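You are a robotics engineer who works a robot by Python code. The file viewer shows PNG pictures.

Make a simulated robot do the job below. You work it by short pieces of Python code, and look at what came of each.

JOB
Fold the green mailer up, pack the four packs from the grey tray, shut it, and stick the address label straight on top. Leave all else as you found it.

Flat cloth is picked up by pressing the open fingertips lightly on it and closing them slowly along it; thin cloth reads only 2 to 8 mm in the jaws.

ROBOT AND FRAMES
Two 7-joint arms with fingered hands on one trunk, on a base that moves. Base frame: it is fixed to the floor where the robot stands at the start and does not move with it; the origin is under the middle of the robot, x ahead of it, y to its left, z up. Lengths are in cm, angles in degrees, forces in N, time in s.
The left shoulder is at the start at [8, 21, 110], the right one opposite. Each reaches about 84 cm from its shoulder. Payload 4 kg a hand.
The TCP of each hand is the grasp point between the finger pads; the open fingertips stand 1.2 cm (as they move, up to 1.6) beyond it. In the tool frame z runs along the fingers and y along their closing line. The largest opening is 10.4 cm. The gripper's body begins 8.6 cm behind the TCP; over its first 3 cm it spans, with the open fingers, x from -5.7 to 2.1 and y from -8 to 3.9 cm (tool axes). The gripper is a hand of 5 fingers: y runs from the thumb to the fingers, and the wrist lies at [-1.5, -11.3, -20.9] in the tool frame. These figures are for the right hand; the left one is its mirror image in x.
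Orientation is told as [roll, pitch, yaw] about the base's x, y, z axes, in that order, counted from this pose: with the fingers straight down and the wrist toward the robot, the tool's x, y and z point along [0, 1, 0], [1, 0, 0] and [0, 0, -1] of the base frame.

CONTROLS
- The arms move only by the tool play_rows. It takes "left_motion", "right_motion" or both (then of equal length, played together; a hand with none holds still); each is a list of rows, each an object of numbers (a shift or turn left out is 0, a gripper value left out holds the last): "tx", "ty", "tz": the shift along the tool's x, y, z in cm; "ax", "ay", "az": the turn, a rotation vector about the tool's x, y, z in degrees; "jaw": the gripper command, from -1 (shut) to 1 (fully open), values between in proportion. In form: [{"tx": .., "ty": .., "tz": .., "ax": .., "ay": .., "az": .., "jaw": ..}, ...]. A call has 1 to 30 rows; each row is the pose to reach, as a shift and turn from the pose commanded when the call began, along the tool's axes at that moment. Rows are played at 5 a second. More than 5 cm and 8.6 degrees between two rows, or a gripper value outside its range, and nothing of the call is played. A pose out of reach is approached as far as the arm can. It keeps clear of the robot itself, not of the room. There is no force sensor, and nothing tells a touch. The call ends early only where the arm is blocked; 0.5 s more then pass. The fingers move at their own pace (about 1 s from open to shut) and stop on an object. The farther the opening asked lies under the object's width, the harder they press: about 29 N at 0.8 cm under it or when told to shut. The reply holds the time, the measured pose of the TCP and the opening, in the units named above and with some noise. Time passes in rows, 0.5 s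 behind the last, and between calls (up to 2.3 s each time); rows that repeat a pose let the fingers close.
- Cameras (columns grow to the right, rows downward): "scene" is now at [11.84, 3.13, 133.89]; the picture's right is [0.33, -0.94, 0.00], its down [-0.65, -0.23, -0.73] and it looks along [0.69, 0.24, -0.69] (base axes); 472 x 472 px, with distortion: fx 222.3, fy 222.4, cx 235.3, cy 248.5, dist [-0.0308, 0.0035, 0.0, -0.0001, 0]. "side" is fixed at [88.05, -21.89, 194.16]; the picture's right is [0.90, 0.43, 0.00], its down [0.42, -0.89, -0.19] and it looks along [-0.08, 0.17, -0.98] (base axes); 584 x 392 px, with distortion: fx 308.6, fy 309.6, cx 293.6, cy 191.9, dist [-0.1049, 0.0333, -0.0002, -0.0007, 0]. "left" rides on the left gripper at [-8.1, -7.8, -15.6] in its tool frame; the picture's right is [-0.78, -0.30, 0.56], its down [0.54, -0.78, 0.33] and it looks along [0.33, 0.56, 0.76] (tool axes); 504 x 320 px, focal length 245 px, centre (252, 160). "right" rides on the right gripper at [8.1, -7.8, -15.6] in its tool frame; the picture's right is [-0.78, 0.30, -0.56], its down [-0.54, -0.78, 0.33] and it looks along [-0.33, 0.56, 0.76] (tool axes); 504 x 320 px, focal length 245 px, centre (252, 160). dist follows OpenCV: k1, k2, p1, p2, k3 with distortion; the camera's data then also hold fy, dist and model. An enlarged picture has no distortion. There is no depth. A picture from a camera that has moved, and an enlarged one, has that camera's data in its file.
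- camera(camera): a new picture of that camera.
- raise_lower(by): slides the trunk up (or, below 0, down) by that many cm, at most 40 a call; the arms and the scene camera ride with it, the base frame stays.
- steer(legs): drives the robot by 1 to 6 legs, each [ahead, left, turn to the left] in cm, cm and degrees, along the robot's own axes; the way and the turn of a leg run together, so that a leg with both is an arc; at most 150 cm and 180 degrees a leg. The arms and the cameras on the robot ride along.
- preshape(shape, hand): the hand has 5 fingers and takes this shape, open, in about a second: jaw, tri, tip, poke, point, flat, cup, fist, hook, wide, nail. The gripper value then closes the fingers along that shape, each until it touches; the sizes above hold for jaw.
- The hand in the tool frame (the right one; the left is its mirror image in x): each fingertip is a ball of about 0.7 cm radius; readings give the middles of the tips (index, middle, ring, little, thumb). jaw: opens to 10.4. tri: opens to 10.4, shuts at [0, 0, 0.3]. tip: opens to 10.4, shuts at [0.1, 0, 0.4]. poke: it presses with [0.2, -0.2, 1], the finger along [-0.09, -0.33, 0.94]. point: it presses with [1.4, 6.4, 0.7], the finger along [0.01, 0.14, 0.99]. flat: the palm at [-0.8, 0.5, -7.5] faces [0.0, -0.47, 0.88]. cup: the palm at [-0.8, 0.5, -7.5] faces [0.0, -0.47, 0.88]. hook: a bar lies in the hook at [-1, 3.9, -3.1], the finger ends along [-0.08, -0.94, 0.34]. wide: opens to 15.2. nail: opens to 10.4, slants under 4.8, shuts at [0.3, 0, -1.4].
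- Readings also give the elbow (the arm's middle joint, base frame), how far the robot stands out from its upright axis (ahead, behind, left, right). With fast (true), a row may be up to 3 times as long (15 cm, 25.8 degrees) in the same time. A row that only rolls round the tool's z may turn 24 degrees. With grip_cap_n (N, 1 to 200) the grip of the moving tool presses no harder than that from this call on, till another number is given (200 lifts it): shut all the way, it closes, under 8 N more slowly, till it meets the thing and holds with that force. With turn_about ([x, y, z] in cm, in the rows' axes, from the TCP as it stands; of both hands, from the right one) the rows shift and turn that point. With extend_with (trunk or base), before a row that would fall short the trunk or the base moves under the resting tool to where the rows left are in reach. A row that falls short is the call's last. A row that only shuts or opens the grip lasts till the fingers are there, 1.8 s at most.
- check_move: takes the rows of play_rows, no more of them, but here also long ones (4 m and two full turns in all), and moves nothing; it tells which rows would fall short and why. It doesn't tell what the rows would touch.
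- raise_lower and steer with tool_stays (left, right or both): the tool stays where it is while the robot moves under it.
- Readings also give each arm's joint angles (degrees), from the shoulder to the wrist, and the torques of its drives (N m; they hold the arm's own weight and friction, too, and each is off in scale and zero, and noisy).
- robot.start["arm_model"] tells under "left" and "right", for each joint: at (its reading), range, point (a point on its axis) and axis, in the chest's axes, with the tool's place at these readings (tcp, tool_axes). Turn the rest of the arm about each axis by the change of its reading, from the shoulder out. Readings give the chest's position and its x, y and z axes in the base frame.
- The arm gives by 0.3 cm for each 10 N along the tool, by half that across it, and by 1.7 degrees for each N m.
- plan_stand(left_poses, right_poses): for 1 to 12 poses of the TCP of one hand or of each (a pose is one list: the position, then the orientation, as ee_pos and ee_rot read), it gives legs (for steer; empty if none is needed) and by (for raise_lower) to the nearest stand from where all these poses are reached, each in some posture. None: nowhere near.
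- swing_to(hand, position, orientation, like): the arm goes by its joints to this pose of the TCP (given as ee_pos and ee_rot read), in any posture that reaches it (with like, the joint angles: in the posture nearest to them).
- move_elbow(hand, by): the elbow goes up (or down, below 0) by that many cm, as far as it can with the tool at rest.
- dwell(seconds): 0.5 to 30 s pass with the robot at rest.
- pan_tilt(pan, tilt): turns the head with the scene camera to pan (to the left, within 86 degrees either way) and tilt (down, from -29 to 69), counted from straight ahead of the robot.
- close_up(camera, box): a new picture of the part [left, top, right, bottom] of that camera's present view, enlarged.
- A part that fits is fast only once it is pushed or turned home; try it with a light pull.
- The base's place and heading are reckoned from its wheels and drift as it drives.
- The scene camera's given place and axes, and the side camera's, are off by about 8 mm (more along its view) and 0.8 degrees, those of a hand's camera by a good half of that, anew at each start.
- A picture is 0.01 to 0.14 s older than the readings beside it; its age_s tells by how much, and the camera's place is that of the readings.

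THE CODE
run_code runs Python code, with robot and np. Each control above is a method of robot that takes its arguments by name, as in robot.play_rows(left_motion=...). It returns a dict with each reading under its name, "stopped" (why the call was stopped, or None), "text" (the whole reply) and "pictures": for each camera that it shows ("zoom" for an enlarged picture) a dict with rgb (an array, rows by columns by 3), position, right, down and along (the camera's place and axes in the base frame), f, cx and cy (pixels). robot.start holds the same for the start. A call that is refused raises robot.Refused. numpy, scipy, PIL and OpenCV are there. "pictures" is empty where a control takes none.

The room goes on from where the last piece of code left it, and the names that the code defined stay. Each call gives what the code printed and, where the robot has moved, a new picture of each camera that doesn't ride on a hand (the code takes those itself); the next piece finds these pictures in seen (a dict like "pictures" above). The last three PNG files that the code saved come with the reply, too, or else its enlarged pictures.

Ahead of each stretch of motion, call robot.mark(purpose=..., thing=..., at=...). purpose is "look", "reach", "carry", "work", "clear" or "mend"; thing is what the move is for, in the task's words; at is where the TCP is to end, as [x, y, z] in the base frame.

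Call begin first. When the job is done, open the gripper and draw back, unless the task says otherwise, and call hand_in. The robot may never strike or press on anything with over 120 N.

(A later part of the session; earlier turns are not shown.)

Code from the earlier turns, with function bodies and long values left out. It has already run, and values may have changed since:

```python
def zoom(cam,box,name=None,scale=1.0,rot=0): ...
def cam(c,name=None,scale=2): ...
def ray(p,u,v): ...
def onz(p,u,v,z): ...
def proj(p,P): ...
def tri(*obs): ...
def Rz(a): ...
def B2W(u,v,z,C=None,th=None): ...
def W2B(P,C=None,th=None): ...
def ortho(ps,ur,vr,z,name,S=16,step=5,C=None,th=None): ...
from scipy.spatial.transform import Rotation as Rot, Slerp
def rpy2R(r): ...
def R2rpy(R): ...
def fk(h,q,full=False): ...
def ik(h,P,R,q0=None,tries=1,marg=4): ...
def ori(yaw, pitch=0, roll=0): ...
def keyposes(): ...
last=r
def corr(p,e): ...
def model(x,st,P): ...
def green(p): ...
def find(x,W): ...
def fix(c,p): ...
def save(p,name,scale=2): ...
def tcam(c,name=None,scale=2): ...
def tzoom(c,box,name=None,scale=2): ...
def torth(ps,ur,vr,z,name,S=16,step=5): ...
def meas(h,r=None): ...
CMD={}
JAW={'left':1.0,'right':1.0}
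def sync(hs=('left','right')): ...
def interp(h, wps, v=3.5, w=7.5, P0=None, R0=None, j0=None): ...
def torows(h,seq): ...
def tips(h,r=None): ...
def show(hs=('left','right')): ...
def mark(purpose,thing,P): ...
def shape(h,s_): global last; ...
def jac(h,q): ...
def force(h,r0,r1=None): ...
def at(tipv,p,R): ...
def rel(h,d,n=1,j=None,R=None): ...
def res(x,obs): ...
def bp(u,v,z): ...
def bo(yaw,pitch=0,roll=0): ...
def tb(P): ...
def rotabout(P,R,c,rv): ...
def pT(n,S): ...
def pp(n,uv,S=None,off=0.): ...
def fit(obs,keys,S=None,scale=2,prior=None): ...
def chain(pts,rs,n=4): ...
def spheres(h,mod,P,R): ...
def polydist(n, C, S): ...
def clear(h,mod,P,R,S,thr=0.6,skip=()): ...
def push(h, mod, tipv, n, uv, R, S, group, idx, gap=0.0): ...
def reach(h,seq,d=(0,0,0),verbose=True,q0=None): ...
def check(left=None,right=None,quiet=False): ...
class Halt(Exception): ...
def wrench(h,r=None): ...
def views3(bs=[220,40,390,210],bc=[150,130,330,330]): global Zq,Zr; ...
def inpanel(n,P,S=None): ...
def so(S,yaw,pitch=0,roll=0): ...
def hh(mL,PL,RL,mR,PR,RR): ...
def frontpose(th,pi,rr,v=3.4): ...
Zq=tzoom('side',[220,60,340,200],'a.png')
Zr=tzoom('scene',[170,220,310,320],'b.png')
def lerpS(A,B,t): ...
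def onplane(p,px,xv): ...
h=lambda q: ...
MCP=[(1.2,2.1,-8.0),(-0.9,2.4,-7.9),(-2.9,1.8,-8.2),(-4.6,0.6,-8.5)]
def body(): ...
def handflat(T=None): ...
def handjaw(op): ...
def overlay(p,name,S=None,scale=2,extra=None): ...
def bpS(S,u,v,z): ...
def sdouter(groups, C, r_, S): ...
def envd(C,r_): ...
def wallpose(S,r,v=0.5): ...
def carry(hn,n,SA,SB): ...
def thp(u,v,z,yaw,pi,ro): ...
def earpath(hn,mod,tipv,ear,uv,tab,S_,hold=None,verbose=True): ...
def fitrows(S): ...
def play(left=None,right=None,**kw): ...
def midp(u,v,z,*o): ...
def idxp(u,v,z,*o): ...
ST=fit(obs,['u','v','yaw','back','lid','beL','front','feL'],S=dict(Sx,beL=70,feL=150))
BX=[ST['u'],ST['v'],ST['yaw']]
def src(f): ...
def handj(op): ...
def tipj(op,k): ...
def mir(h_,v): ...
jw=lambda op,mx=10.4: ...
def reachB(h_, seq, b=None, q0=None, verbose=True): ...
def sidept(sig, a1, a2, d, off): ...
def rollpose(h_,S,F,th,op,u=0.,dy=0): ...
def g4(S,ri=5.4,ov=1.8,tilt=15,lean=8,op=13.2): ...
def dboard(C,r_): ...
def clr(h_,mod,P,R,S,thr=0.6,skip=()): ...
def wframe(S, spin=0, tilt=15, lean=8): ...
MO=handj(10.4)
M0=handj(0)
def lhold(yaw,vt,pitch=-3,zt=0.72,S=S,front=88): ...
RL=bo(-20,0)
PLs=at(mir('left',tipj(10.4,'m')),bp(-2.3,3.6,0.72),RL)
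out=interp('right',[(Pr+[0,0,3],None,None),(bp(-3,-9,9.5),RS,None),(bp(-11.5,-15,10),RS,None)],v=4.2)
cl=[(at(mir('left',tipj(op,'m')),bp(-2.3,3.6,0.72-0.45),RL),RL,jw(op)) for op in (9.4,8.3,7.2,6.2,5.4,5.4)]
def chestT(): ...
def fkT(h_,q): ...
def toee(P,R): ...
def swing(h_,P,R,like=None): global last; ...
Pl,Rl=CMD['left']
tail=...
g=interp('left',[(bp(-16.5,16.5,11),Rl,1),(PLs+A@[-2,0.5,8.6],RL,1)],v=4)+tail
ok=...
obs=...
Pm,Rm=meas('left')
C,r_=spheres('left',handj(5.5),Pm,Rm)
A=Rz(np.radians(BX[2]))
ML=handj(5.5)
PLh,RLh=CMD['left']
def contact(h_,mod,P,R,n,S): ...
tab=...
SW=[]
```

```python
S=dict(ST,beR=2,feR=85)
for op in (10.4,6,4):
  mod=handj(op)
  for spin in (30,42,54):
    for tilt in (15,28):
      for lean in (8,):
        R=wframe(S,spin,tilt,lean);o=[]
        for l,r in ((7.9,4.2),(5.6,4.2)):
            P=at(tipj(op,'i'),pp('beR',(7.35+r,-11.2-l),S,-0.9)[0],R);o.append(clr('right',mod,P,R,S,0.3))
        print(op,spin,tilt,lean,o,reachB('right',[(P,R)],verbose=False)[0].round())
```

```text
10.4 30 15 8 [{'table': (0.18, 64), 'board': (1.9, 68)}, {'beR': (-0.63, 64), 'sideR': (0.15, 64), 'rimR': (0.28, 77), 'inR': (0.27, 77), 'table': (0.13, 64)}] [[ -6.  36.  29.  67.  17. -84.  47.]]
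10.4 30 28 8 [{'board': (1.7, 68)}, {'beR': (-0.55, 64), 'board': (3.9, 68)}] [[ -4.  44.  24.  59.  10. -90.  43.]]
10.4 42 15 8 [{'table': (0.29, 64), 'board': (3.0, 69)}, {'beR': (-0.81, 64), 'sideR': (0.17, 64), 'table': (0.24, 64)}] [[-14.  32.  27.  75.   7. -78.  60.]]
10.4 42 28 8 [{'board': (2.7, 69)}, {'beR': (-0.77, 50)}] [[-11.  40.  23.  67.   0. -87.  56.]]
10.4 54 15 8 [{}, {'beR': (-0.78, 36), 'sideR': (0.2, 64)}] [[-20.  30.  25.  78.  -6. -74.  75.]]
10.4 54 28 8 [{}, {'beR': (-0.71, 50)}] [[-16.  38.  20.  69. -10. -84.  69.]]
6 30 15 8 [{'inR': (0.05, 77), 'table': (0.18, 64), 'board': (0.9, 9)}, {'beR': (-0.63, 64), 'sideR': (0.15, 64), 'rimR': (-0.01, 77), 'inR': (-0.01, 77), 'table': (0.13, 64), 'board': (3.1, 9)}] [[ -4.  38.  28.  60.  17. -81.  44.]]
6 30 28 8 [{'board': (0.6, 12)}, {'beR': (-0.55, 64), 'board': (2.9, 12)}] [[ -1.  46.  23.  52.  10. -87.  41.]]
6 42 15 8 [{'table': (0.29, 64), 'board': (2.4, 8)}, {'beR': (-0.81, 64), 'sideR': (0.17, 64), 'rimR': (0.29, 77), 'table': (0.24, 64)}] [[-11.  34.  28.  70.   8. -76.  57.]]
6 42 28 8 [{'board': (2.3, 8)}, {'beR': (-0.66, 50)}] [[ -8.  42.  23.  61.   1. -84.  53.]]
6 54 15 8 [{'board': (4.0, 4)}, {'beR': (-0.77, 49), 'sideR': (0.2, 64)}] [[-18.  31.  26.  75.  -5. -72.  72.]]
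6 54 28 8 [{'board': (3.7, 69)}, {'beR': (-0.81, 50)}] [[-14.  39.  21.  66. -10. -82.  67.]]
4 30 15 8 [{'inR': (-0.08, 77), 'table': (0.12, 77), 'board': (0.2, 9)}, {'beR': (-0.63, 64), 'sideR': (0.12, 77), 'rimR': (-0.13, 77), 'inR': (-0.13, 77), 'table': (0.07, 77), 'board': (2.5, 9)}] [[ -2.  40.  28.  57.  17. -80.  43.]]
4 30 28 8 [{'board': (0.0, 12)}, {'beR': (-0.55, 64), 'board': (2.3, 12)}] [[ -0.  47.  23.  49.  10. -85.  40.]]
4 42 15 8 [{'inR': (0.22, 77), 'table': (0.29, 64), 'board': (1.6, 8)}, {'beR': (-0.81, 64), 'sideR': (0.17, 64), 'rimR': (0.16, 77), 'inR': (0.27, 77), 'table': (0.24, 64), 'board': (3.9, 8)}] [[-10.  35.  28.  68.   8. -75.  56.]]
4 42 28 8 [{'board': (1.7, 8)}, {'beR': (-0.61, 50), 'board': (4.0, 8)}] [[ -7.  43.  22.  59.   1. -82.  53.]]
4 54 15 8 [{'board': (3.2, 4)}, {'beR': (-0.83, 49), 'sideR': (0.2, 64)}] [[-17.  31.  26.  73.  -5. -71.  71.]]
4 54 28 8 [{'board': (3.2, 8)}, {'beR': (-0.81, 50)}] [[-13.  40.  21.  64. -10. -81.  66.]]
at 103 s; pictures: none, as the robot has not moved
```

```python
tab=[(-4,(5,18,0),3.2,3.4),(18,(12,17,0),3.1,3.2),(42,(20,16,0),3.1,3.0),(66,(28,14,0),3.2,3.0),(90,(36,11,0),3.5,3.3),(112,(44,7,0),3.9,3.7),(132,(52,3,0),4.4,4.2),(148,(59,0,0),4.7,4.5),(160,(66,0,0),4.8,4.6),(168,(70,0,0),4.8,4.6)]
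SW=[]
for ph,o,r,l in tab:
    S=dict(ST,feR=ph);R=so(S,*o)
    P=push('right',M0,tipj(0,'i'),'feR',(-7.4-r,-11.2-l),R,S,['feR'],np.arange(len(M0)));SW.append((P,R,-1.0))
    print(ph,tb(P).round(1),contact('right',M0,P,R,'feR',S),clr('right',M0,P,R,S,0.7,skip=('feR',)))
def wpose(S,a,n,r,spin,tilt,op,lean=7):
    R=wframe(S,spin,tilt,lean);return (at(tipj(op,'i'),pp('back',(7.35+r,-11.2-a),S,-n)[0],R),R,jw(op,15.2))
S=dict(ST,beR=2,feR=85)
HK=[(8.6,-3.5,4.6,40,22,9),(8.3,-0.6,4.5,40,22,9),(7.9,0.9,4.4,39,22,9),(6.1,0.8,4.4,34,22,9),(4.8,-0.4,4.5,27,21,9.5),(3.3,-0.9,4.6,19,20,10.5),(1.5,0.3,4.9,11,19,11.5),(-0.2,1.15,5.3,4,18,12.5),(-1.8,1.1,5.6,0,17,13.2)]
HKp=[]
for k in HK:
    x=wpose(S,*k);HKp.append(x);mod=handj(k[-1]);C,r_=spheres('right',mod,x[0],x[1])
    for ph in np.arange(0,120,1.):
        S2=dict(S,beR=ph);d,z,ins=polydist('beR',C,S2)
        if (d-r_-0.1).min()>0 and not (ins&(z>0)&(z<2)).any(): break
    i=int((d-r_).argmin())
    print(k,'ear',ph,i,inpanel('beR',C[i],S2).round(1),clr('right',mod,x[0],x[1],S2,0.5,skip=('beR',)),hh(ML,PLh,RLh,mod,x[0],x[1]))
print('staging wide',clr('right',handj(15.2),HKp[0][0],HKp[0][1],S,2),hh(ML,PLh,RLh,handj(15.2),HKp[0][0],HKp[0][1]))
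for b,t,r in ((55,16,5.7),(65,15,5.8),(75,14,5.9),(82,13,6),(87,12,6)):
    S2=dict(S,back=b,front=88,beR=55);x=wpose(S2,-1.8,0.95,r,0,t,13.2);mod=handj(13.2)
    print(b,tb(x[0]+x[1]@tipj(13.2,'t')).round(1),clr('right',mod,x[0],x[1],S2,0.6),hh(ML,PLh,RLh,mod,x[0],x[1]))
```

```text
-4 [-12.1 -15.    2.4] (44, array([-14.1, -16. ,  -0.9]), False) {}
18 [-10.4 -15.8   2.7] (31, array([-14.1, -14.5,  -1. ]), True) {}
42 [ -8.6 -16.    3.1] (31, array([-14. , -14.9,  -1. ]), True) {}
66 [ -6.9 -15.5   3.6] (31, array([-14.1, -15.4,  -1. ]), False) {}
90 [ -5.3 -14.    4.3] (32, array([-13.7, -16.1,  -1. ]), True) {}
112 [ -4.6 -12.    4.9] (33, array([-13.5, -16.6,  -0.9]), True) {}
132 [ -4.7 -10.1   5.4] (34, array([-13.4, -17. ,  -0.9]), False) {}
148 [-5.4 -8.7  5.6] (38, array([-12.1, -15.7,  -0.8]), True) {}
160 [-6.  -8.1  5.5] (38, array([-12.2, -15.8,  -0.8]), True) {}
168 [-6.5 -7.8  5.4] (38, array([-12.2, -15.8,  -0.8]), True) {}
(8.6, -3.5, 4.6, 40, 22, 9) ear 0.0 38 [ 11.9 -19.8   3.5] {'board': (2.8, 56)} 15.69
(8.3, -0.6, 4.5, 40, 22, 9) ear 0.0 38 [ 11.8 -19.5   0.6] {'board': (2.1, 69)} 15.62
(7.9, 0.9, 4.4, 39, 22, 9) ear 0.0 38 [ 11.8 -19.1  -0.9] {'table': (0.46, 64), 'board': (2.6, 68)} 15.64
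(6.1, 0.8, 4.4, 34, 22, 9) ear 8.0 64 [  8.7 -18.4  -0.9] {'table': (0.47, 64), 'board': (3.9, 68)} 14.62
(4.8, -0.4, 4.5, 27, 21, 9.5) ear 19.0 64 [  8.8 -17.3  -0.9] {} 13.98
(3.3, -0.9, 4.6, 19, 20, 10.5) ear 30.0 51 [ 10.3 -15.1  -0.9] {} 13.61
(1.5, 0.3, 4.9, 11, 19, 11.5) ear 22.0 51 [ 10.6 -13.   -0.8] {} 13.45
(-0.2, 1.15, 5.3, 4, 18, 12.5) ear 26.0 54 [ 11.7 -18.8  -0.9] {'back': (0.23, 51), 'table': (0.23, 77), 'board': (2.9, 18)} 13.47
(-1.8, 1.1, 5.6, 0, 17, 13.2) ear 41.0 8 [ 12.2 -19.1  -0.9] {'back': (0.16, 64), 'table': (0.3, 77), 'board': (2.6, 19)} 13.04
staging wide {'board': (0.2, 73)} 15.14
55 [-0.4 -9.7 12.9] {'back': (0.01, 64), 'lid': (0.59, 36), 'beR': (0.04, 63), 'wingR': (0.45, 32)} 11.66
65 [-2.5 -9.7 11.4] {'back': (0.01, 64), 'lid': (0.55, 36), 'beR': (0.03, 63), 'wingR': (0.44, 32)} 10.53
75 [-4.3 -9.7  9.6] {'back': (0.01, 64), 'lid': (0.51, 36), 'beR': (0.03, 63), 'wingR': (0.43, 32)} 9.86
82 [-5.4 -9.7  8.2] {'back': (0.01, 64), 'lid': (0.47, 36), 'beR': (0.02, 63), 'wingR': (0.42, 32)} 9.71
87 [-6.1 -9.6  7.1] {'back': (0.0, 64), 'lid': (0.48, 36), 'feR': (-0.39, 88), 'beR': (0.02, 63), 'wingR': (0.47, 32)} 9.79
at 103 s; pictures: none, as the robot has not moved
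```

```python
pre=interp('right',[(SW[0][0]+A@[-1.6,0,3.5],SW[0][1],-1),(SW[0][0]+A@[-1.1,0,0],SW[0][1],-1)],v=4.2)
back=[(SW[7][0]+[0,0,0.3],SW[7][1],-1.),(SW[6][0]+A@[0.3,-0.3,1.2],SW[7][1],-1.),(SW[5][0]+A@[0.6,-0.9,2.8],SW[7][1],-1.),(SW[4][0]+A@[1.6,-1.2,5.2],SW[7][1],-1.)]
PST=HKp[0][0]+A@[-4.0,0.5,3.0];RST=HKp[0][1]
print('staging',tb(PST),clr('right',handj(15.2),PST,RST,dict(ST,feR=85),2.5),hh(ML,PLh,RLh,handj(15.2),PST,RST))
tra=interp('right',[(PST,RST,-1)],P0=back[-1][0],R0=back[-1][1],j0=-1,w=8.2)
print(len(tra),[clr('right',M0,x[0],x[1],dict(ST,feR=85,front=87),1.0) for x in tra])
seqR=pre+SW+[SW[-1]]+back+tra
tipL=PLh+RLh@mir('left',tipj(5.4,'m'))
n0=len(pre)+len(SW)+1+len(back)
seqL=[(PLh,RLh,JAW['left'])]*n0+[(at(mir('left',tipj(op,'m')),tipL,RLh),RLh,jw(op)) for op in (4.7,4.0,3.4)]
print(check(left=seqL,right=seqR),len(seqR))
```

```text
staging [  0.93 -16.4   11.72] {'board': (3.2, 47)} 14.9
16 [{}, {}, {}, {}, {}, {}, {}, {}, {}, {}, {}, {}, {}, {}, {}, {}]
True 34
at 103 s; pictures: scene, side
```

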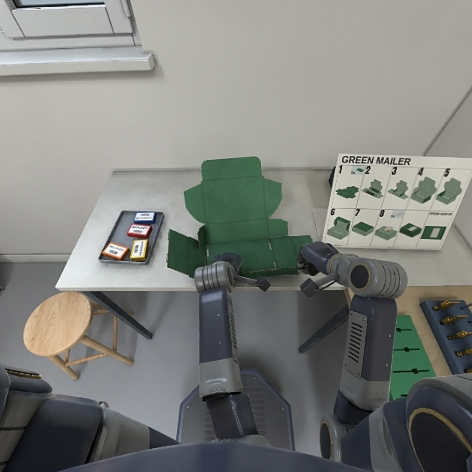

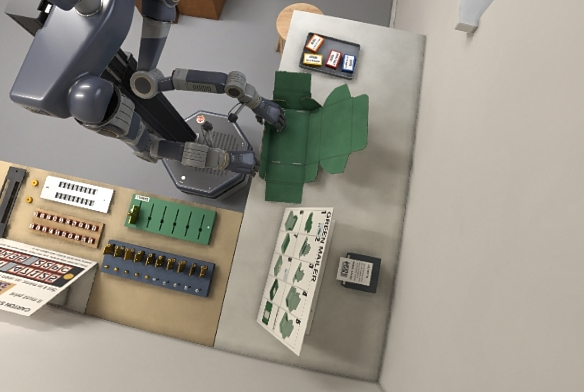

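```python
mark('work','green mailer: right front ear',SW[-1][0])
r0=last
play(right=pre+SW)
print(force('right',r0),last['right_fingertips'])
views3()
z1=tzoom('side',[255,110,315,190],'c.png')
```

```text
right pos [-11.75  -9.85  85.51] err [ 0.18  0.06 -0.17] rerr [ 0.05 -0.22  0.37] w 0.0 
   q [  -9.1   23.9   14.4   88.2   31.9 -103.4  -72.8] tq [0.37 9.17 0.05 5.41 0.86 0.02 0.02]
[-3.08 -0.71 -5.31] [[0.69, 0.33, 0.42], [-0.99, 0.44, 0.36], [-2.83, 0.28, 0.11], [-4.36, 0.61, -1.2], [-0.05, 0.3, -0.03]]
at 107 s; pictures: scene, side, a.png, b.png, c.png
```

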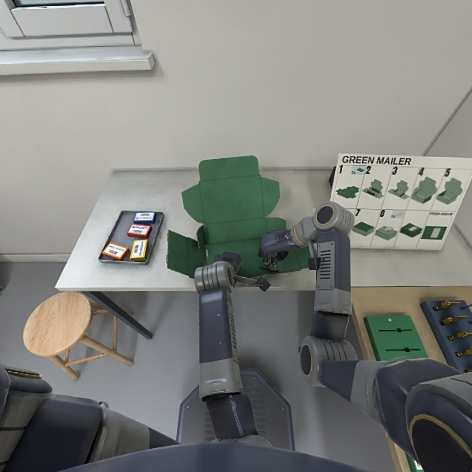

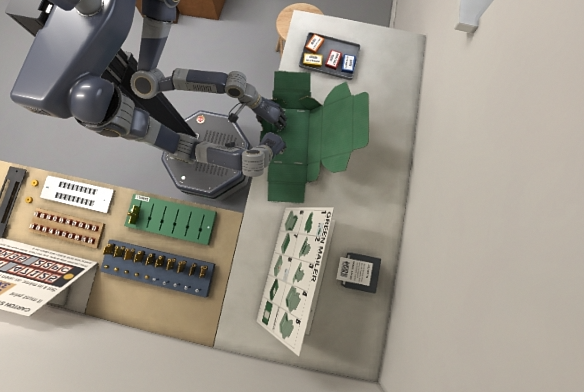

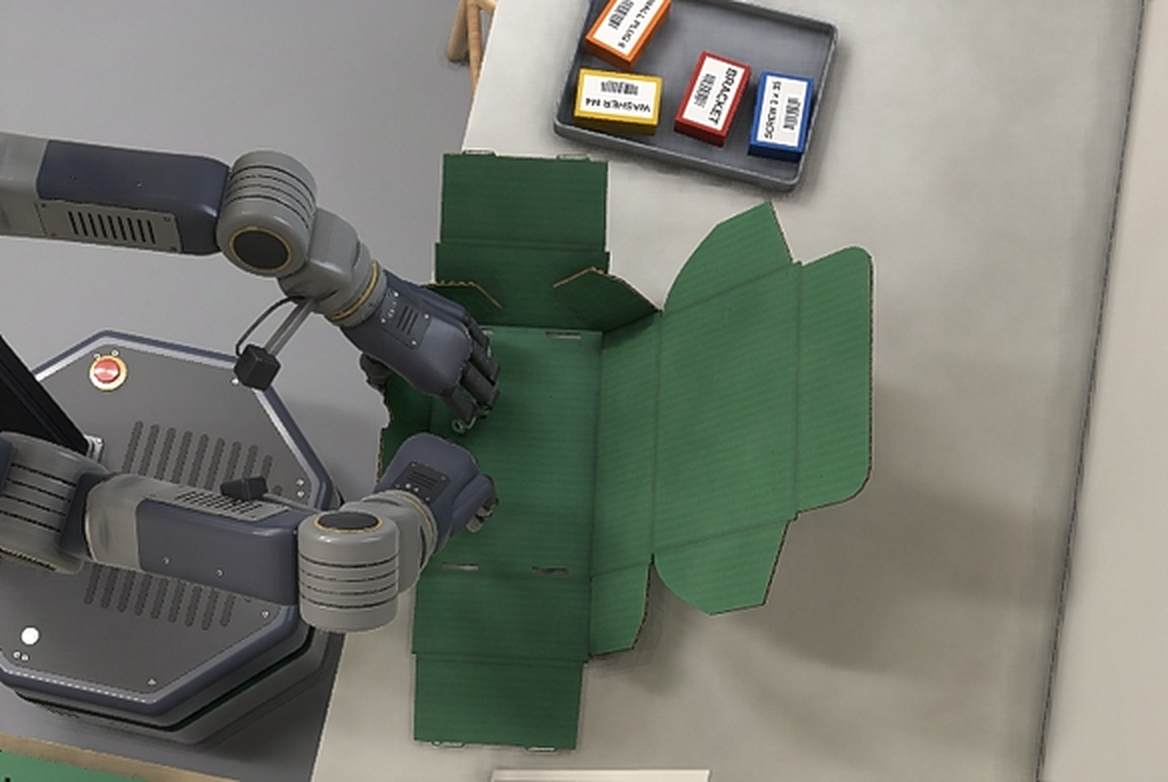

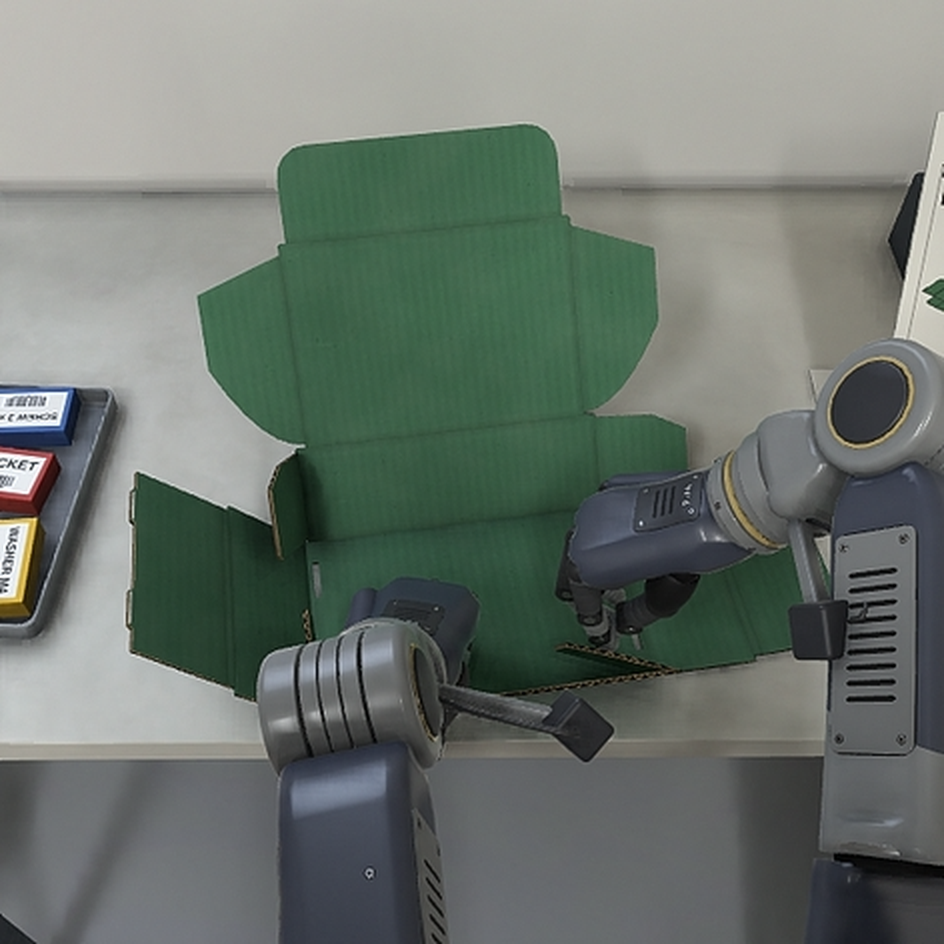

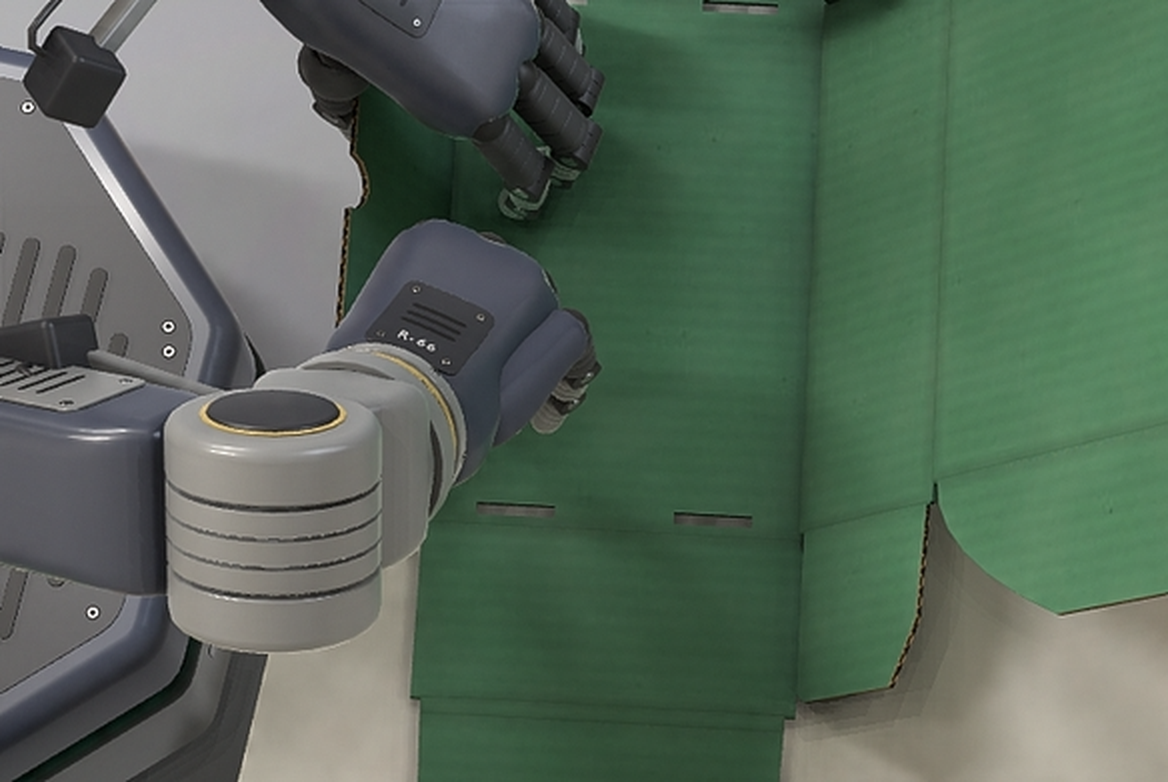

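```python
obs=[(Zq,(414,740),'inR',(-6.8,-26.05)),(Zq,(576,749),'inR',(6.75,-26.05)),(Zq,(443,155),'inL',(-6.8,26.05)),(Zq,(607,162),'inL',(6.75,26.05)),
(Zq,(769,202),'wingL',(25.8,16.5)),(Zq,(764,604),'wingR',(25.8,-16.5)),(Zq,(712,613),'wingR',(20.6,-16.5)),
(Zr,(197,297),'wingL',(25.8,16.5)),(Zr,(654,248),'wingR',(25.8,-16.5)),(Zr,(136,473),'inL',(6.75,26.05)),(Zr,(131,653),'inL',(-6.8,26.05)),
(Zr,(685,428),'beR',(12.55,-18.1)),(Zq,(633,646),'beR',(12.55,-18.1)),(Zq,(391,412),'front',(-13.4,0)),(Zr,(670,670),'front',(-14.45,-11.2)),(Zr,(560,646),'feR',(-12.7,-18.1)),(Zq,(501,307),'feL',(-8.1,18.1))]
ST.update(feR=150);ST.update(fit(obs,['u','v','yaw','front','back','lid','feR','beR','sideL','feL']));BX[:]=[ST['u'],ST['v'],ST['yaw']]
overlay(Zr,'b.png');A=Rz(np.radians(BX[2]))
Pm,Rm=meas('left');print(tb(Pm),[tb(Pm+Rm@np.array(t)).round(2) for t in last['left_fingertips']])
Pm,Rm=meas('right');print(tb(Pm),contact('right',M0,Pm,Rm,'feR',ST))
pl=tcam('left','c.png')
```

```text
{'u': -6.27, 'v': -1.03, 'yaw': 8.77, 'front': 63.63, 'back': 44.0, 'lid': 5.21, 'feR': 160.03, 'beR': 2.9, 'sideL': 46.92, 'feL': 88.67} res [ 0.1 -2.7 -0.5 -2.8  1.3 -2.4  0.9 -1.2  2.   1.2 -2.6 -2.  -2.4 -0.1  0.2  1.4 -3.6  2.9 -0.8 -0.9 -0.7 -2.8 -3.1  0.1 -1.3 -0.2  1.2  5.9  6.5
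 -1.5  3.8  0.7  1.5  0.1]
[-7.77  3.53  1.1 ] [array([-4.77,  1.87,  0.79]), array([-4.14,  3.42,  0.77]), array([-3.6 ,  5.11,  1.14]), array([-2.98,  6.45,  2.34]), array([-11.06,   4.76,   0.74])]
[-6.75 -7.88  5.21] (38, array([-11.6, -16. ,  -0.9]), True)
at 107 s; pictures: b.png, c.png
```

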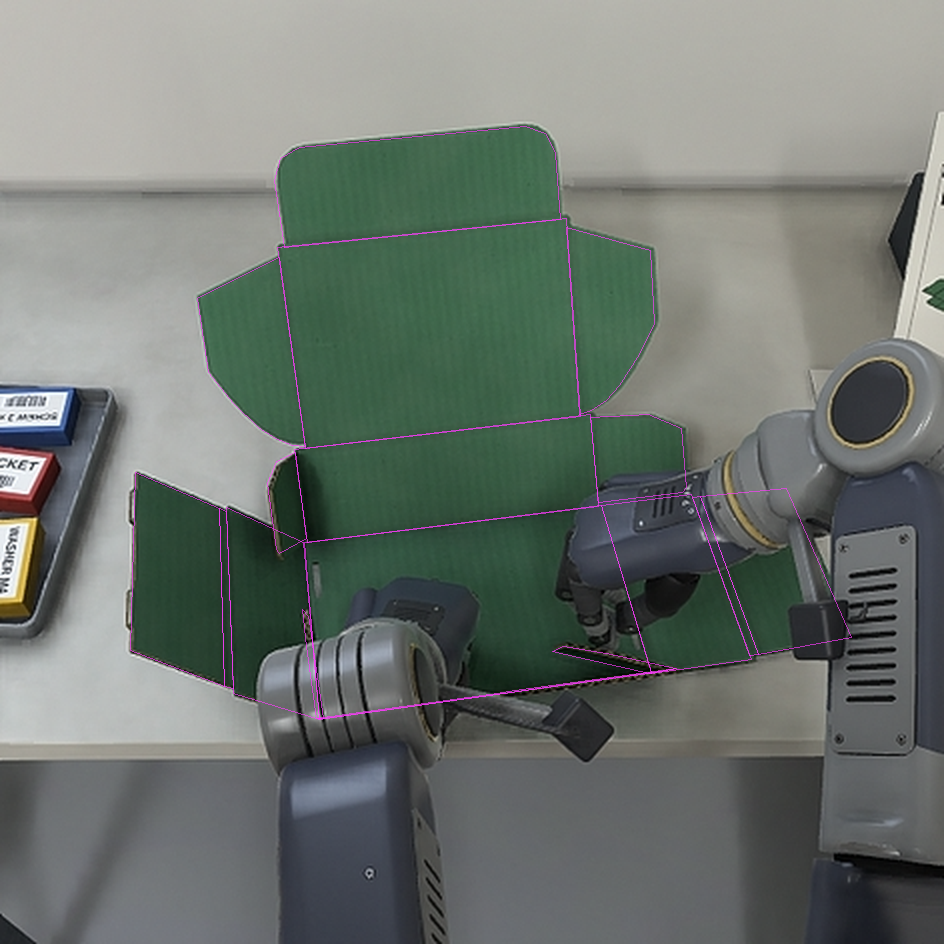

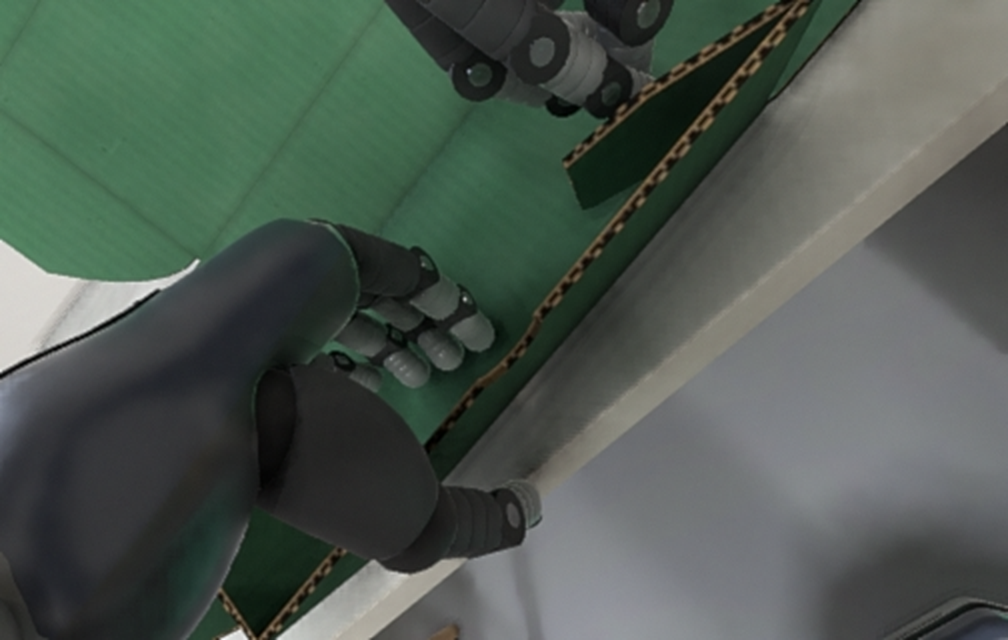

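```python
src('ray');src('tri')
Pm,Rm=meas('left')
def toolpt(p,px,x0=0,P=Pm,R=Rm):
    d=ray(p,h(np.array(px,float)));d=np.array(d).reshape(-1,3)[-1];o=(p['position']-P)@R;d=d@R;return o+d*(x0-o[0])/d[0]
for t in last['left_fingertips']: print(t,((proj(pl,Pm+Rm@np.array(t))+.5)*2-.5).round())
for nm,px in dict(tip=(525,503),ip=(500,517),mcp=(408,535),meta=(340,450),base=(275,420),dipI=(455,305),pipI=(420,268)).items():
    print(nm,[toolpt(pl,px,x0).round(1) for x0 in (0,-0.7,-1.4)])
z1=tzoom('side',[262,85,292,115],'a.png')
z2=tzoom('scene',[265,235,305,275],'b.png')
```

```text
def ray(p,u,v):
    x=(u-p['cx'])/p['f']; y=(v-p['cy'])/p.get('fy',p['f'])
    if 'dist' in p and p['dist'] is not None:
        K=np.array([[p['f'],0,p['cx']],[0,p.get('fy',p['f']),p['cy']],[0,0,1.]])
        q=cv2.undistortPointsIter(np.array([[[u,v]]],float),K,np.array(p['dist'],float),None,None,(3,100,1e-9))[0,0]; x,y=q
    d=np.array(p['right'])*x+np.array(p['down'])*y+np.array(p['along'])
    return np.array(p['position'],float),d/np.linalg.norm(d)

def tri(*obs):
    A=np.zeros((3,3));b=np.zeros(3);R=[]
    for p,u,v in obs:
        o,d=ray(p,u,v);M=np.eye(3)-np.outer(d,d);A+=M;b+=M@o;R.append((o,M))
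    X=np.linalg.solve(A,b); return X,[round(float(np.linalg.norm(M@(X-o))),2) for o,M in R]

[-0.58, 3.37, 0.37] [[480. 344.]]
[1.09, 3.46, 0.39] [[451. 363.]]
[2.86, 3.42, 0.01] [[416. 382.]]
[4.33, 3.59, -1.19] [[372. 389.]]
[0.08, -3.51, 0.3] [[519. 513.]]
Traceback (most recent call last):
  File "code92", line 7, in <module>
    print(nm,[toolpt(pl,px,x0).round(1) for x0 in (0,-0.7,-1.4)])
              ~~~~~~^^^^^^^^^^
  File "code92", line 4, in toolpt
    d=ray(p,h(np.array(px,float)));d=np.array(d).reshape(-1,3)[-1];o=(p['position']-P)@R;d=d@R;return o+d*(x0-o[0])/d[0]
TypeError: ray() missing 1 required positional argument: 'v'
at 107 s; pictures: none, as the robot has not moved
```

```python
def rayp(p,px): return ray(p,(px[0]+.5)/2-.5,(px[1]+.5)/2-.5)
def toolpt(p,px,x0=0,P=Pm,R=Rm):
    o,d=rayp(p,px);o=(o-P)@R;d=d@R;return o+d*(x0-o[0])/d[0]
for nm,px in dict(tip=(525,503),ip=(500,517),mcp=(408,535),meta=(340,450),base=(275,420),dipI=(455,305),pipI=(420,268)).items():
    print(nm,[toolpt(pl,px,x0).round(1) for x0 in (0,-0.7,-1.4)])
z1=tzoom('side',[262,85,292,115],'a.png')
z2=tzoom('scene',[265,235,305,275],'b.png')
```

```text
tip [array([ 0. , -3.2,  0.8]), array([-0.7, -3.5, -0.5]), array([-1.4, -3.8, -1.7])]
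ip [array([ 0. , -3.7, -1.1]), array([-0.7, -4. , -2.2]), array([-1.4, -4.3, -3.3])]
mcp [array([ 0. , -4.2, -5.4]), array([-0.7, -4.4, -6.2]), array([-1.4, -4.7, -6.9])]
meta [array([ 0. , -2.1, -7.2]), array([-0.7, -2.5, -7.8]), array([-1.4, -2.9, -8.4])]
base [array([ 0. , -1.6, -8.9]), array([-0.7, -2.1, -9.4]), array([-1.4, -2.5, -9.9])]
dipI [array([0. , 5.9, 0.4]), array([-0.7,  4.9, -0.8]), array([-1.4,  3.9, -2. ])]
pipI [array([ 0. ,  7.2, -1.5]), array([-0.7,  6.1, -2.6]), array([-1.4,  4.9, -3.7])]
at 107 s; pictures: a.png, b.png
```

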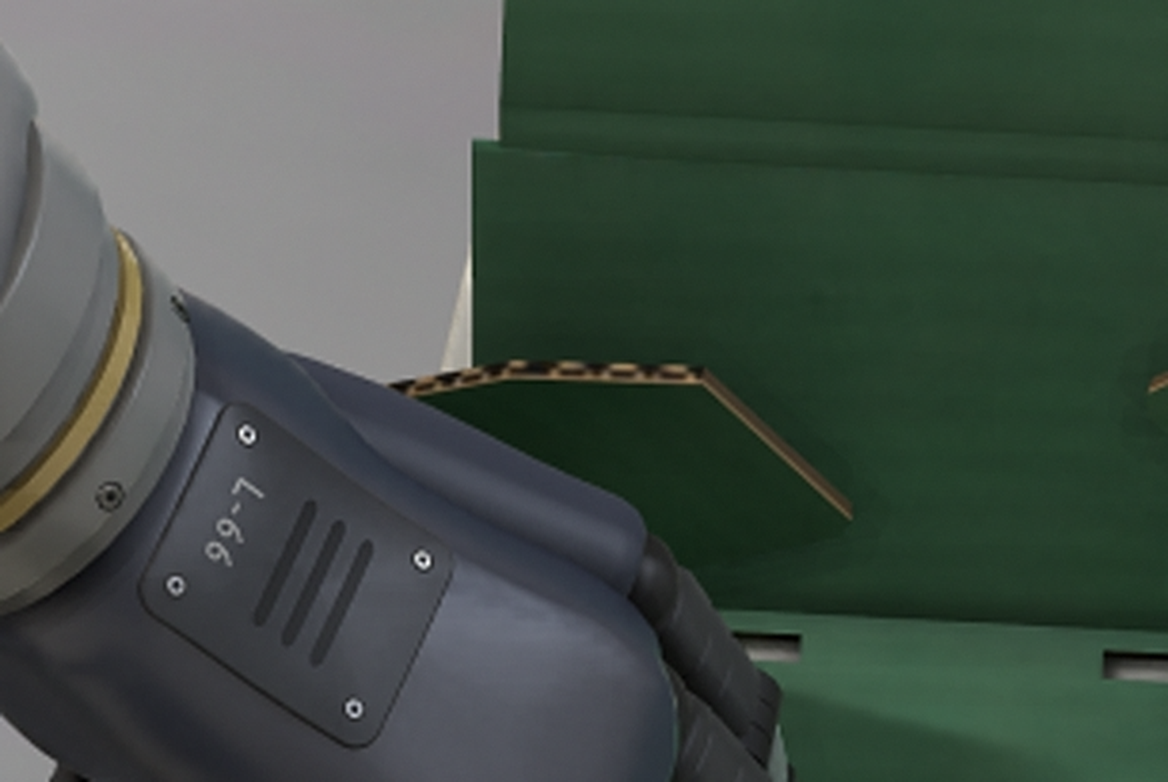

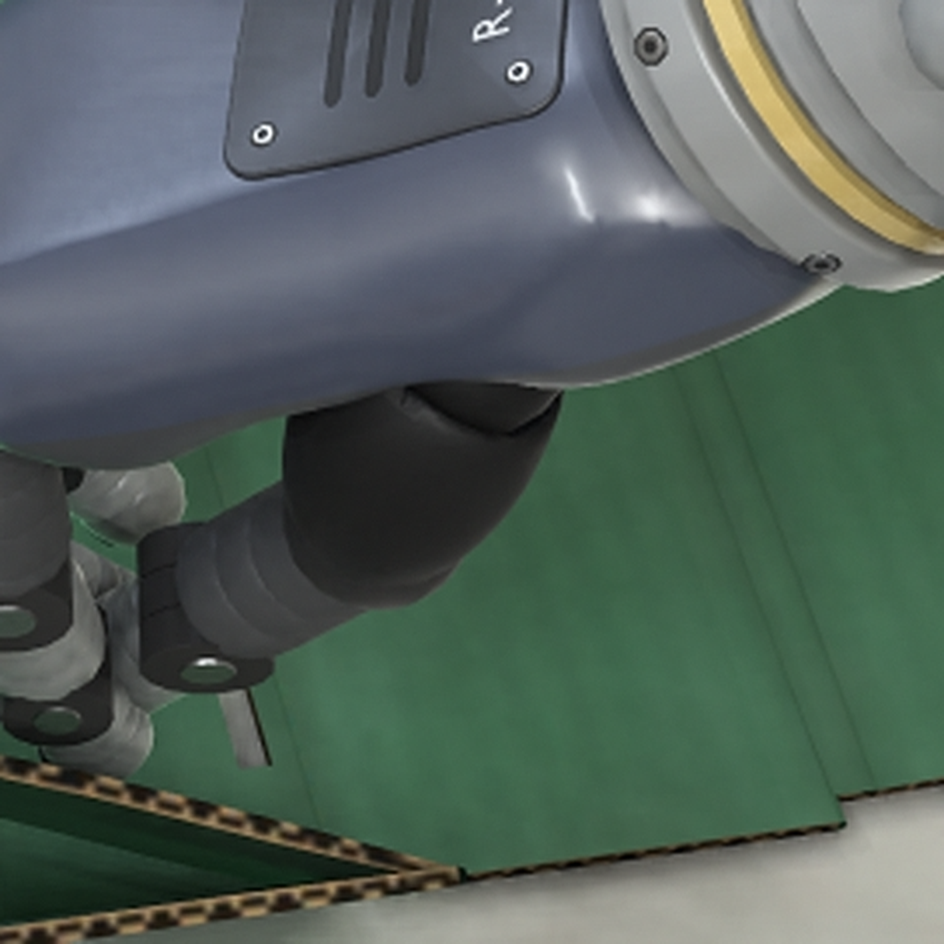

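```python
def handj(op):
    o=body()
    def f(a,X): return np.array([np.interp(op,X,[k[0] for k in a]),np.interp(op,X,[k[1] for k in a])])
    X=[0,5.5,10.4,15.2]
    pip=f([(2.9,-3.6),(4.45,-4.4),(6.0,-5.3),(6.7,-6.4)],X);dip=f([(1.8,-1.5),(4.1,-1.9),(6.5,-2.3),(8.5,-4.0)],X)
    tz=tipj(op,'i')[2];y=op/2+0.72
    T=[(0.6,y,tz),(-1.1,y,tz),(-2.78,y+0.1,tz-0.37),(-4.25,y+0.25-0.05*op,tz-1.6-0.06*op)]
    for m_,t,sh in zip(MCP,T,[0,0,-0.3,-1.3]):
        a=(0.55*m_[0]+0.45*t[0],pip[0]+(m_[1]-2.3)*0.6,pip[1]+sh);b=(0.25*m_[0]+0.75*t[0],dip[0]+(m_[1]-2.3)*0.3,dip[1]+sh*1.3)
        o+=chain([m_,a,b,t],[0.95,0.88,0.8,0.72],4)
    mc=f([(-4.1,-5.5),(-4.3,-5.6),(-4.2,-5.5),(-5.1,-6.2)],X);ip=f([(-2.4,-2.0),(-4.1,-2.0),(-5.35,-2.1),(-7.1,-3.4)],X)
    o+=chain([(0.3,-2.0,-9.4),(0.1,*mc),(0,*ip),tipj(op,'t')],[1.55,1.1,0.92,0.8],5)
    return o
def tipj(op,k):
    tz=np.interp(op,[0,10.4,13,15.2],[0.4,0.36,-0.4,-1.35]);y=op/2+0.72
    return np.array({'i':(0.6,y,tz),'m':(-1.1,y,tz),'t':(0,-y-0.05,tz-0.1)}[k])
M0=handj(0);MO=handj(10.4)
def wallang(h_,mod,P,R,n,S,lo=40,hi=100):
    C,r_=spheres(h_,mod,P,R)
    for a in np.arange(lo,hi,0.5):
        d,z,ins=polydist(n,C[-16:],dict(S,**{n:a}))
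        if (d-r_[-16:]-0.1).min()>0 and not (ins&(z<0)&(z>-0)).any() and not (ins&(z>0)).any(): return a,int((d-r_[-16:]).argmin())
    return None
tipL=PLh+RLh@mir('left',tipj(5.4,'m'));fw=RLh[:,1]
def lpose(pitch,op):
    R=RLh@Rot.from_euler('x',0,degrees=True).as_matrix();R=Rot.from_rotvec(-RLh[:,0]*np.radians(pitch)).as_matrix()@RLh
    return (at(mir('left',tipj(op,'m')),tipL+fw*0.72*np.radians(-pitch),R),R,jw(op))
for pt,op in [(0,5.4),(-6,5.4),(-10,5.4),(-16,5.4),(-22,5.4),(-28,5.4),(-34,5.4),(-28,4.6),(-28,3.8),(-22,3.8),(-22,3.2),(-34,4.6),(-34,4.0)]:
    x=lpose(pt,op);print(pt,op,x[1][:,2].round(2),wallang('left',handj(op),x[0]+[0,0,0.35],x[1],'front',ST),tb(x[0]+x[1]@tipj(op,'t')).round(1),clr('left',handj(op),x[0]+[0,0,0.35],x[1],dict(ST,back=87,front=87),0.8,skip=('front','base')),hh(handj(op),x[0],x[1],M0,*CMD['right']))
```

```text
0 5.4 [ 0.  0. -1.] (np.float64(61.0), 6) [-11.2   4.9   0.5] {'table': (0.26, 38)} 4.82
-6 5.4 [-0.1   0.02 -0.99] (np.float64(66.0), 7) [-11.1   4.9   1.2] {'table': (0.26, 38)} 4.62
-10 5.4 [-0.17  0.03 -0.98] (np.float64(70.0), 7) [-11.    4.8   1.7] {'table': (0.26, 38)} 4.57
-16 5.4 [-0.27  0.05 -0.96] (np.float64(74.5), 7) [-10.8   4.8   2.4] {'table': (0.26, 38)} 4.57
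-22 5.4 [-0.37  0.07 -0.93] (np.float64(79.5), 8) [-10.5   4.7   3.1] {'table': (0.26, 38)} 4.19
-28 5.4 [-0.46  0.09 -0.88] (np.float64(83.5), 9) [-10.1   4.5   3.7] {'table': (0.26, 38)} 3.25
-34 5.4 [-0.55  0.1  -0.83] (np.float64(87.5), 9) [-9.7  4.4  4.4] {'table': (0.26, 38)} 2.77
-28 4.6 [-0.46  0.09 -0.88] (np.float64(88.5), 8) [-9.4  4.3  3.4] {'table': (0.26, 38)} 2.97
-28 3.8 [-0.46  0.09 -0.88] (np.float64(93.5), 8) [-8.8  4.1  3. ] {'table': (0.26, 38)} 2.71
-22 3.8 [-0.37  0.07 -0.93] (np.float64(88.5), 7) [-9.1  4.2  2.5] {'table': (0.26, 38)} 3.55
-22 3.2 [-0.37  0.07 -0.93] (np.float64(91.5), 7) [-8.5  4.   2.3] {'table': (0.26, 38)} 3.31
-34 4.6 [-0.55  0.1  -0.83] (np.float64(93.0), 9) [-9.   4.2  3.9] {'table': (0.26, 38)} 2.56
-34 4.0 [-0.55  0.1  -0.83] (np.float64(96.5), 8) [-8.6  4.   3.6] {'table': (0.26, 38)} 2.42
at 107 s; pictures: none, as the robot has not moved
```

```python
S=dict(ST,beR=2,feR=85,front=85)
HKp=[wpose(S,*k) for k in HK]
PST=HKp[0][0]+A@[-4.2,0.7,3.0];RST=HKp[0][1]
Pr,Rr=CMD['right']
back=[(Pr+A@[1.1,-0.8,0.3],Rr,-1.),(Pr+A@[2.4,-2.3,1.2],Rr,-1.),(Pr+A@[3.1,-4.4,2.8],Rr,-1.),(Pr+A@[3.4,-6.6,4.9],Rr,-1.)]
tra=interp('right',[(PST,RST,-1)],P0=back[-1][0],R0=back[-1][1],j0=-1,w=8.3)
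seqR=[(Pr,Rr,-1.)]*3+back+tra
seqL=[lpose(-5,5.4),lpose(-10,5.4),lpose(-10,5.4),lpose(-13,5.4),lpose(-17,5.4),lpose(-20,4.8),lpose(-20,4.2)]
print([clr('right',M0,x[0],x[1],S,1.0) for x in tra],clr('right',handj(15.2),PST,RST,S,2.5))
print(min(hh(handj(4.5),*seqL[min(i,6)][:2],M0,*x[:2]) for i,x in enumerate(seqR)))
mark('reach','green mailer: right back ear and back wall',PST)
play(left=seqL,right=seqR)
shape('right','wide')
print(last['left_fingertips'])
views3()
```

```text
[{}, {}, {}, {}, {}, {}, {}, {}, {}, {}, {}, {}, {}, {}, {}, {}, {}] {'board': (3.5, 47)}
4.57
left pos [-13.45   1.09  82.47] err [ 0.12 -0.19  0.42] rerr [-0.72 -0.27 -0.02] w 4.21 
   q [103.  -54.5 -93.5  86.4 -48.2 -74.3 -18.8] tq [ 0.25 -7.69 -2.01  2.2  -0.01  0.37 -0.1 ]
right pos [ -2.62 -16.97  91.97] err [ 0.22 -0.11 -0.08] rerr [-0.37  0.19  0.18] w 0.0 
   q [ -18.3   38.3   40.9   87.4   -2.1 -101.7   45.2] tq [ 0.01 10.05 -1.13  5.47  0.48  0.29 -0.08]
right wide 14.44 [[0.65, 7.82, -0.98], [-1.16, 7.8, -0.93], [-2.81, 7.85, -1.26], [-4.7, 7.2, -3.15], [-0.03, -7.89, -1.1]]
[[-0.62, 2.92, 0.44], [1.12, 2.82, 0.45], [2.79, 2.9, 0.14], [4.3, 3.1, -1.12], [-0.05, -2.94, 0.34]]
at 113 s; pictures: scene, side, a.png, b.png
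```

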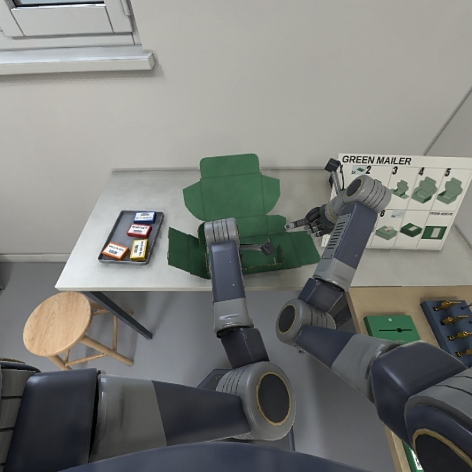

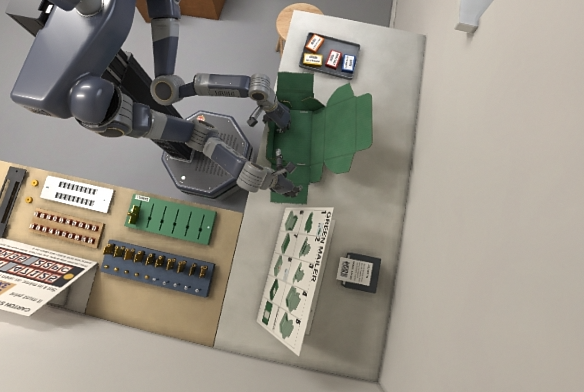

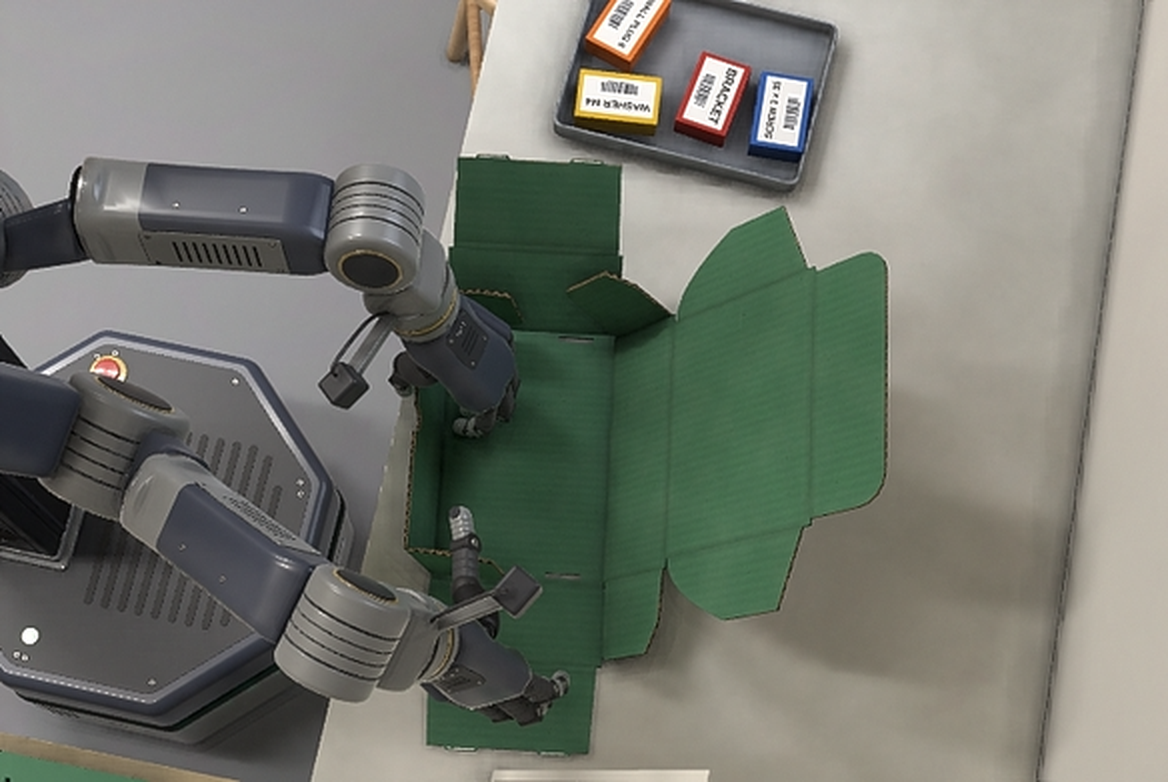

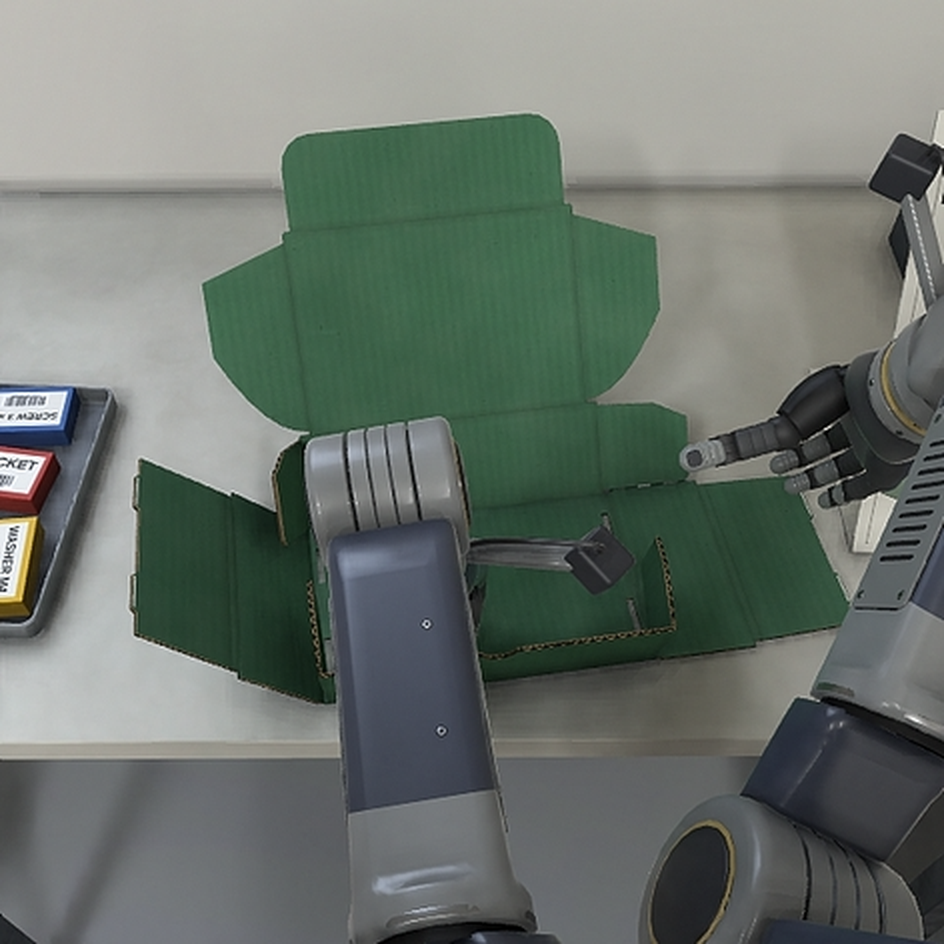

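```python
obs=[(Zq,(427,744),'inR',(-6.8,-26.05)),(Zq,(589,753),'inR',(6.75,-26.05)),(Zq,(458,157),'inL',(-6.8,26.05)),(Zq,(622,166),'inL',(6.75,26.05)),
(Zq,(783,206),'wingL',(25.8,16.5)),(Zq,(779,609),'wingR',(25.8,-16.5)),(Zq,(727,619),'wingR',(20.6,-16.5)),
(Zr,(202,284),'wingL',(25.8,16.5)),(Zr,(655,236),'wingR',(25.8,-16.5)),(Zr,(140,459),'inL',(6.75,26.05)),(Zr,(135,635),'inL',(-6.8,26.05)),
(Zr,(686,415),'beR',(12.55,-18.1)),(Zq,(645,655),'beR',(12.55,-18.1)),(Zq,(406,548),'front',(-14.45,-11.2)),(Zr,(675,628),'front',(-14.45,-11.2)),(Zr,(660,537),'feR',(-12.7,-18.1)),(Zq,(568,292),'beL',(8,18.1))]
ST.update(feR=85,front=82);ST.update(fit(obs,['u','v','yaw','front','back','lid','feR','beR','sideL','beL']));BX[:]=[ST['u'],ST['v'],ST['yaw']]
A=Rz(np.radians(BX[2]))
Pm,Rm=meas('left');print(tb(Pm),[tb(Pm+Rm@np.array(t)).round(2) for t in last['left_fingertips']],Pm+Rm@np.array(last['left_fingertips'][1]),tipL)
print(last['left_elbow'],last['right_elbow'])
C,r_=spheres('right',handj(15.2),*meas('right'))
overlay(Zq,'a.png',extra=list(zip(C,r_)));overlay(Zr,'b.png',extra=list(zip(C,r_)))
pr=tcam('right','c.png')
```

```text
{'u': -4.98, 'v': -1.37, 'yaw': 8.88, 'front': 74.94, 'back': 46.61, 'lid': 1.93, 'feR': 82.35, 'beR': 2.32, 'sideL': 45.23, 'beL': 76.1} res [ 1.9  0.5  1.5  0.1  0.6  0.8 -0.1 -0.3  1.6  2.5 -2.4 -0.4 -3.3  0.2  1.3  1.2 -1.7  1.9 -0.6  1.1  0.5 -1.  -1.3 -0.3  0.3 -2.8 -0.7  0.6  0.5
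 -0.3 -0.  -1.1  0.9  0.2]
[-7.98  3.75  2.16] [array([-5.73,  2.29,  0.77]), array([-5.25,  3.96,  0.78]), array([-4.53,  5.48,  1.02]), array([-3.44,  6.71,  2.13]), array([-10.71,   4.66,   2.83])] [-10.78   1.74  81.08] [-11.14   1.95  80.73]
[28.47, 6.59, 104.47] [43.57, -1.27, 97.48]
at 113 s; pictures: a.png, b.png, c.png
```

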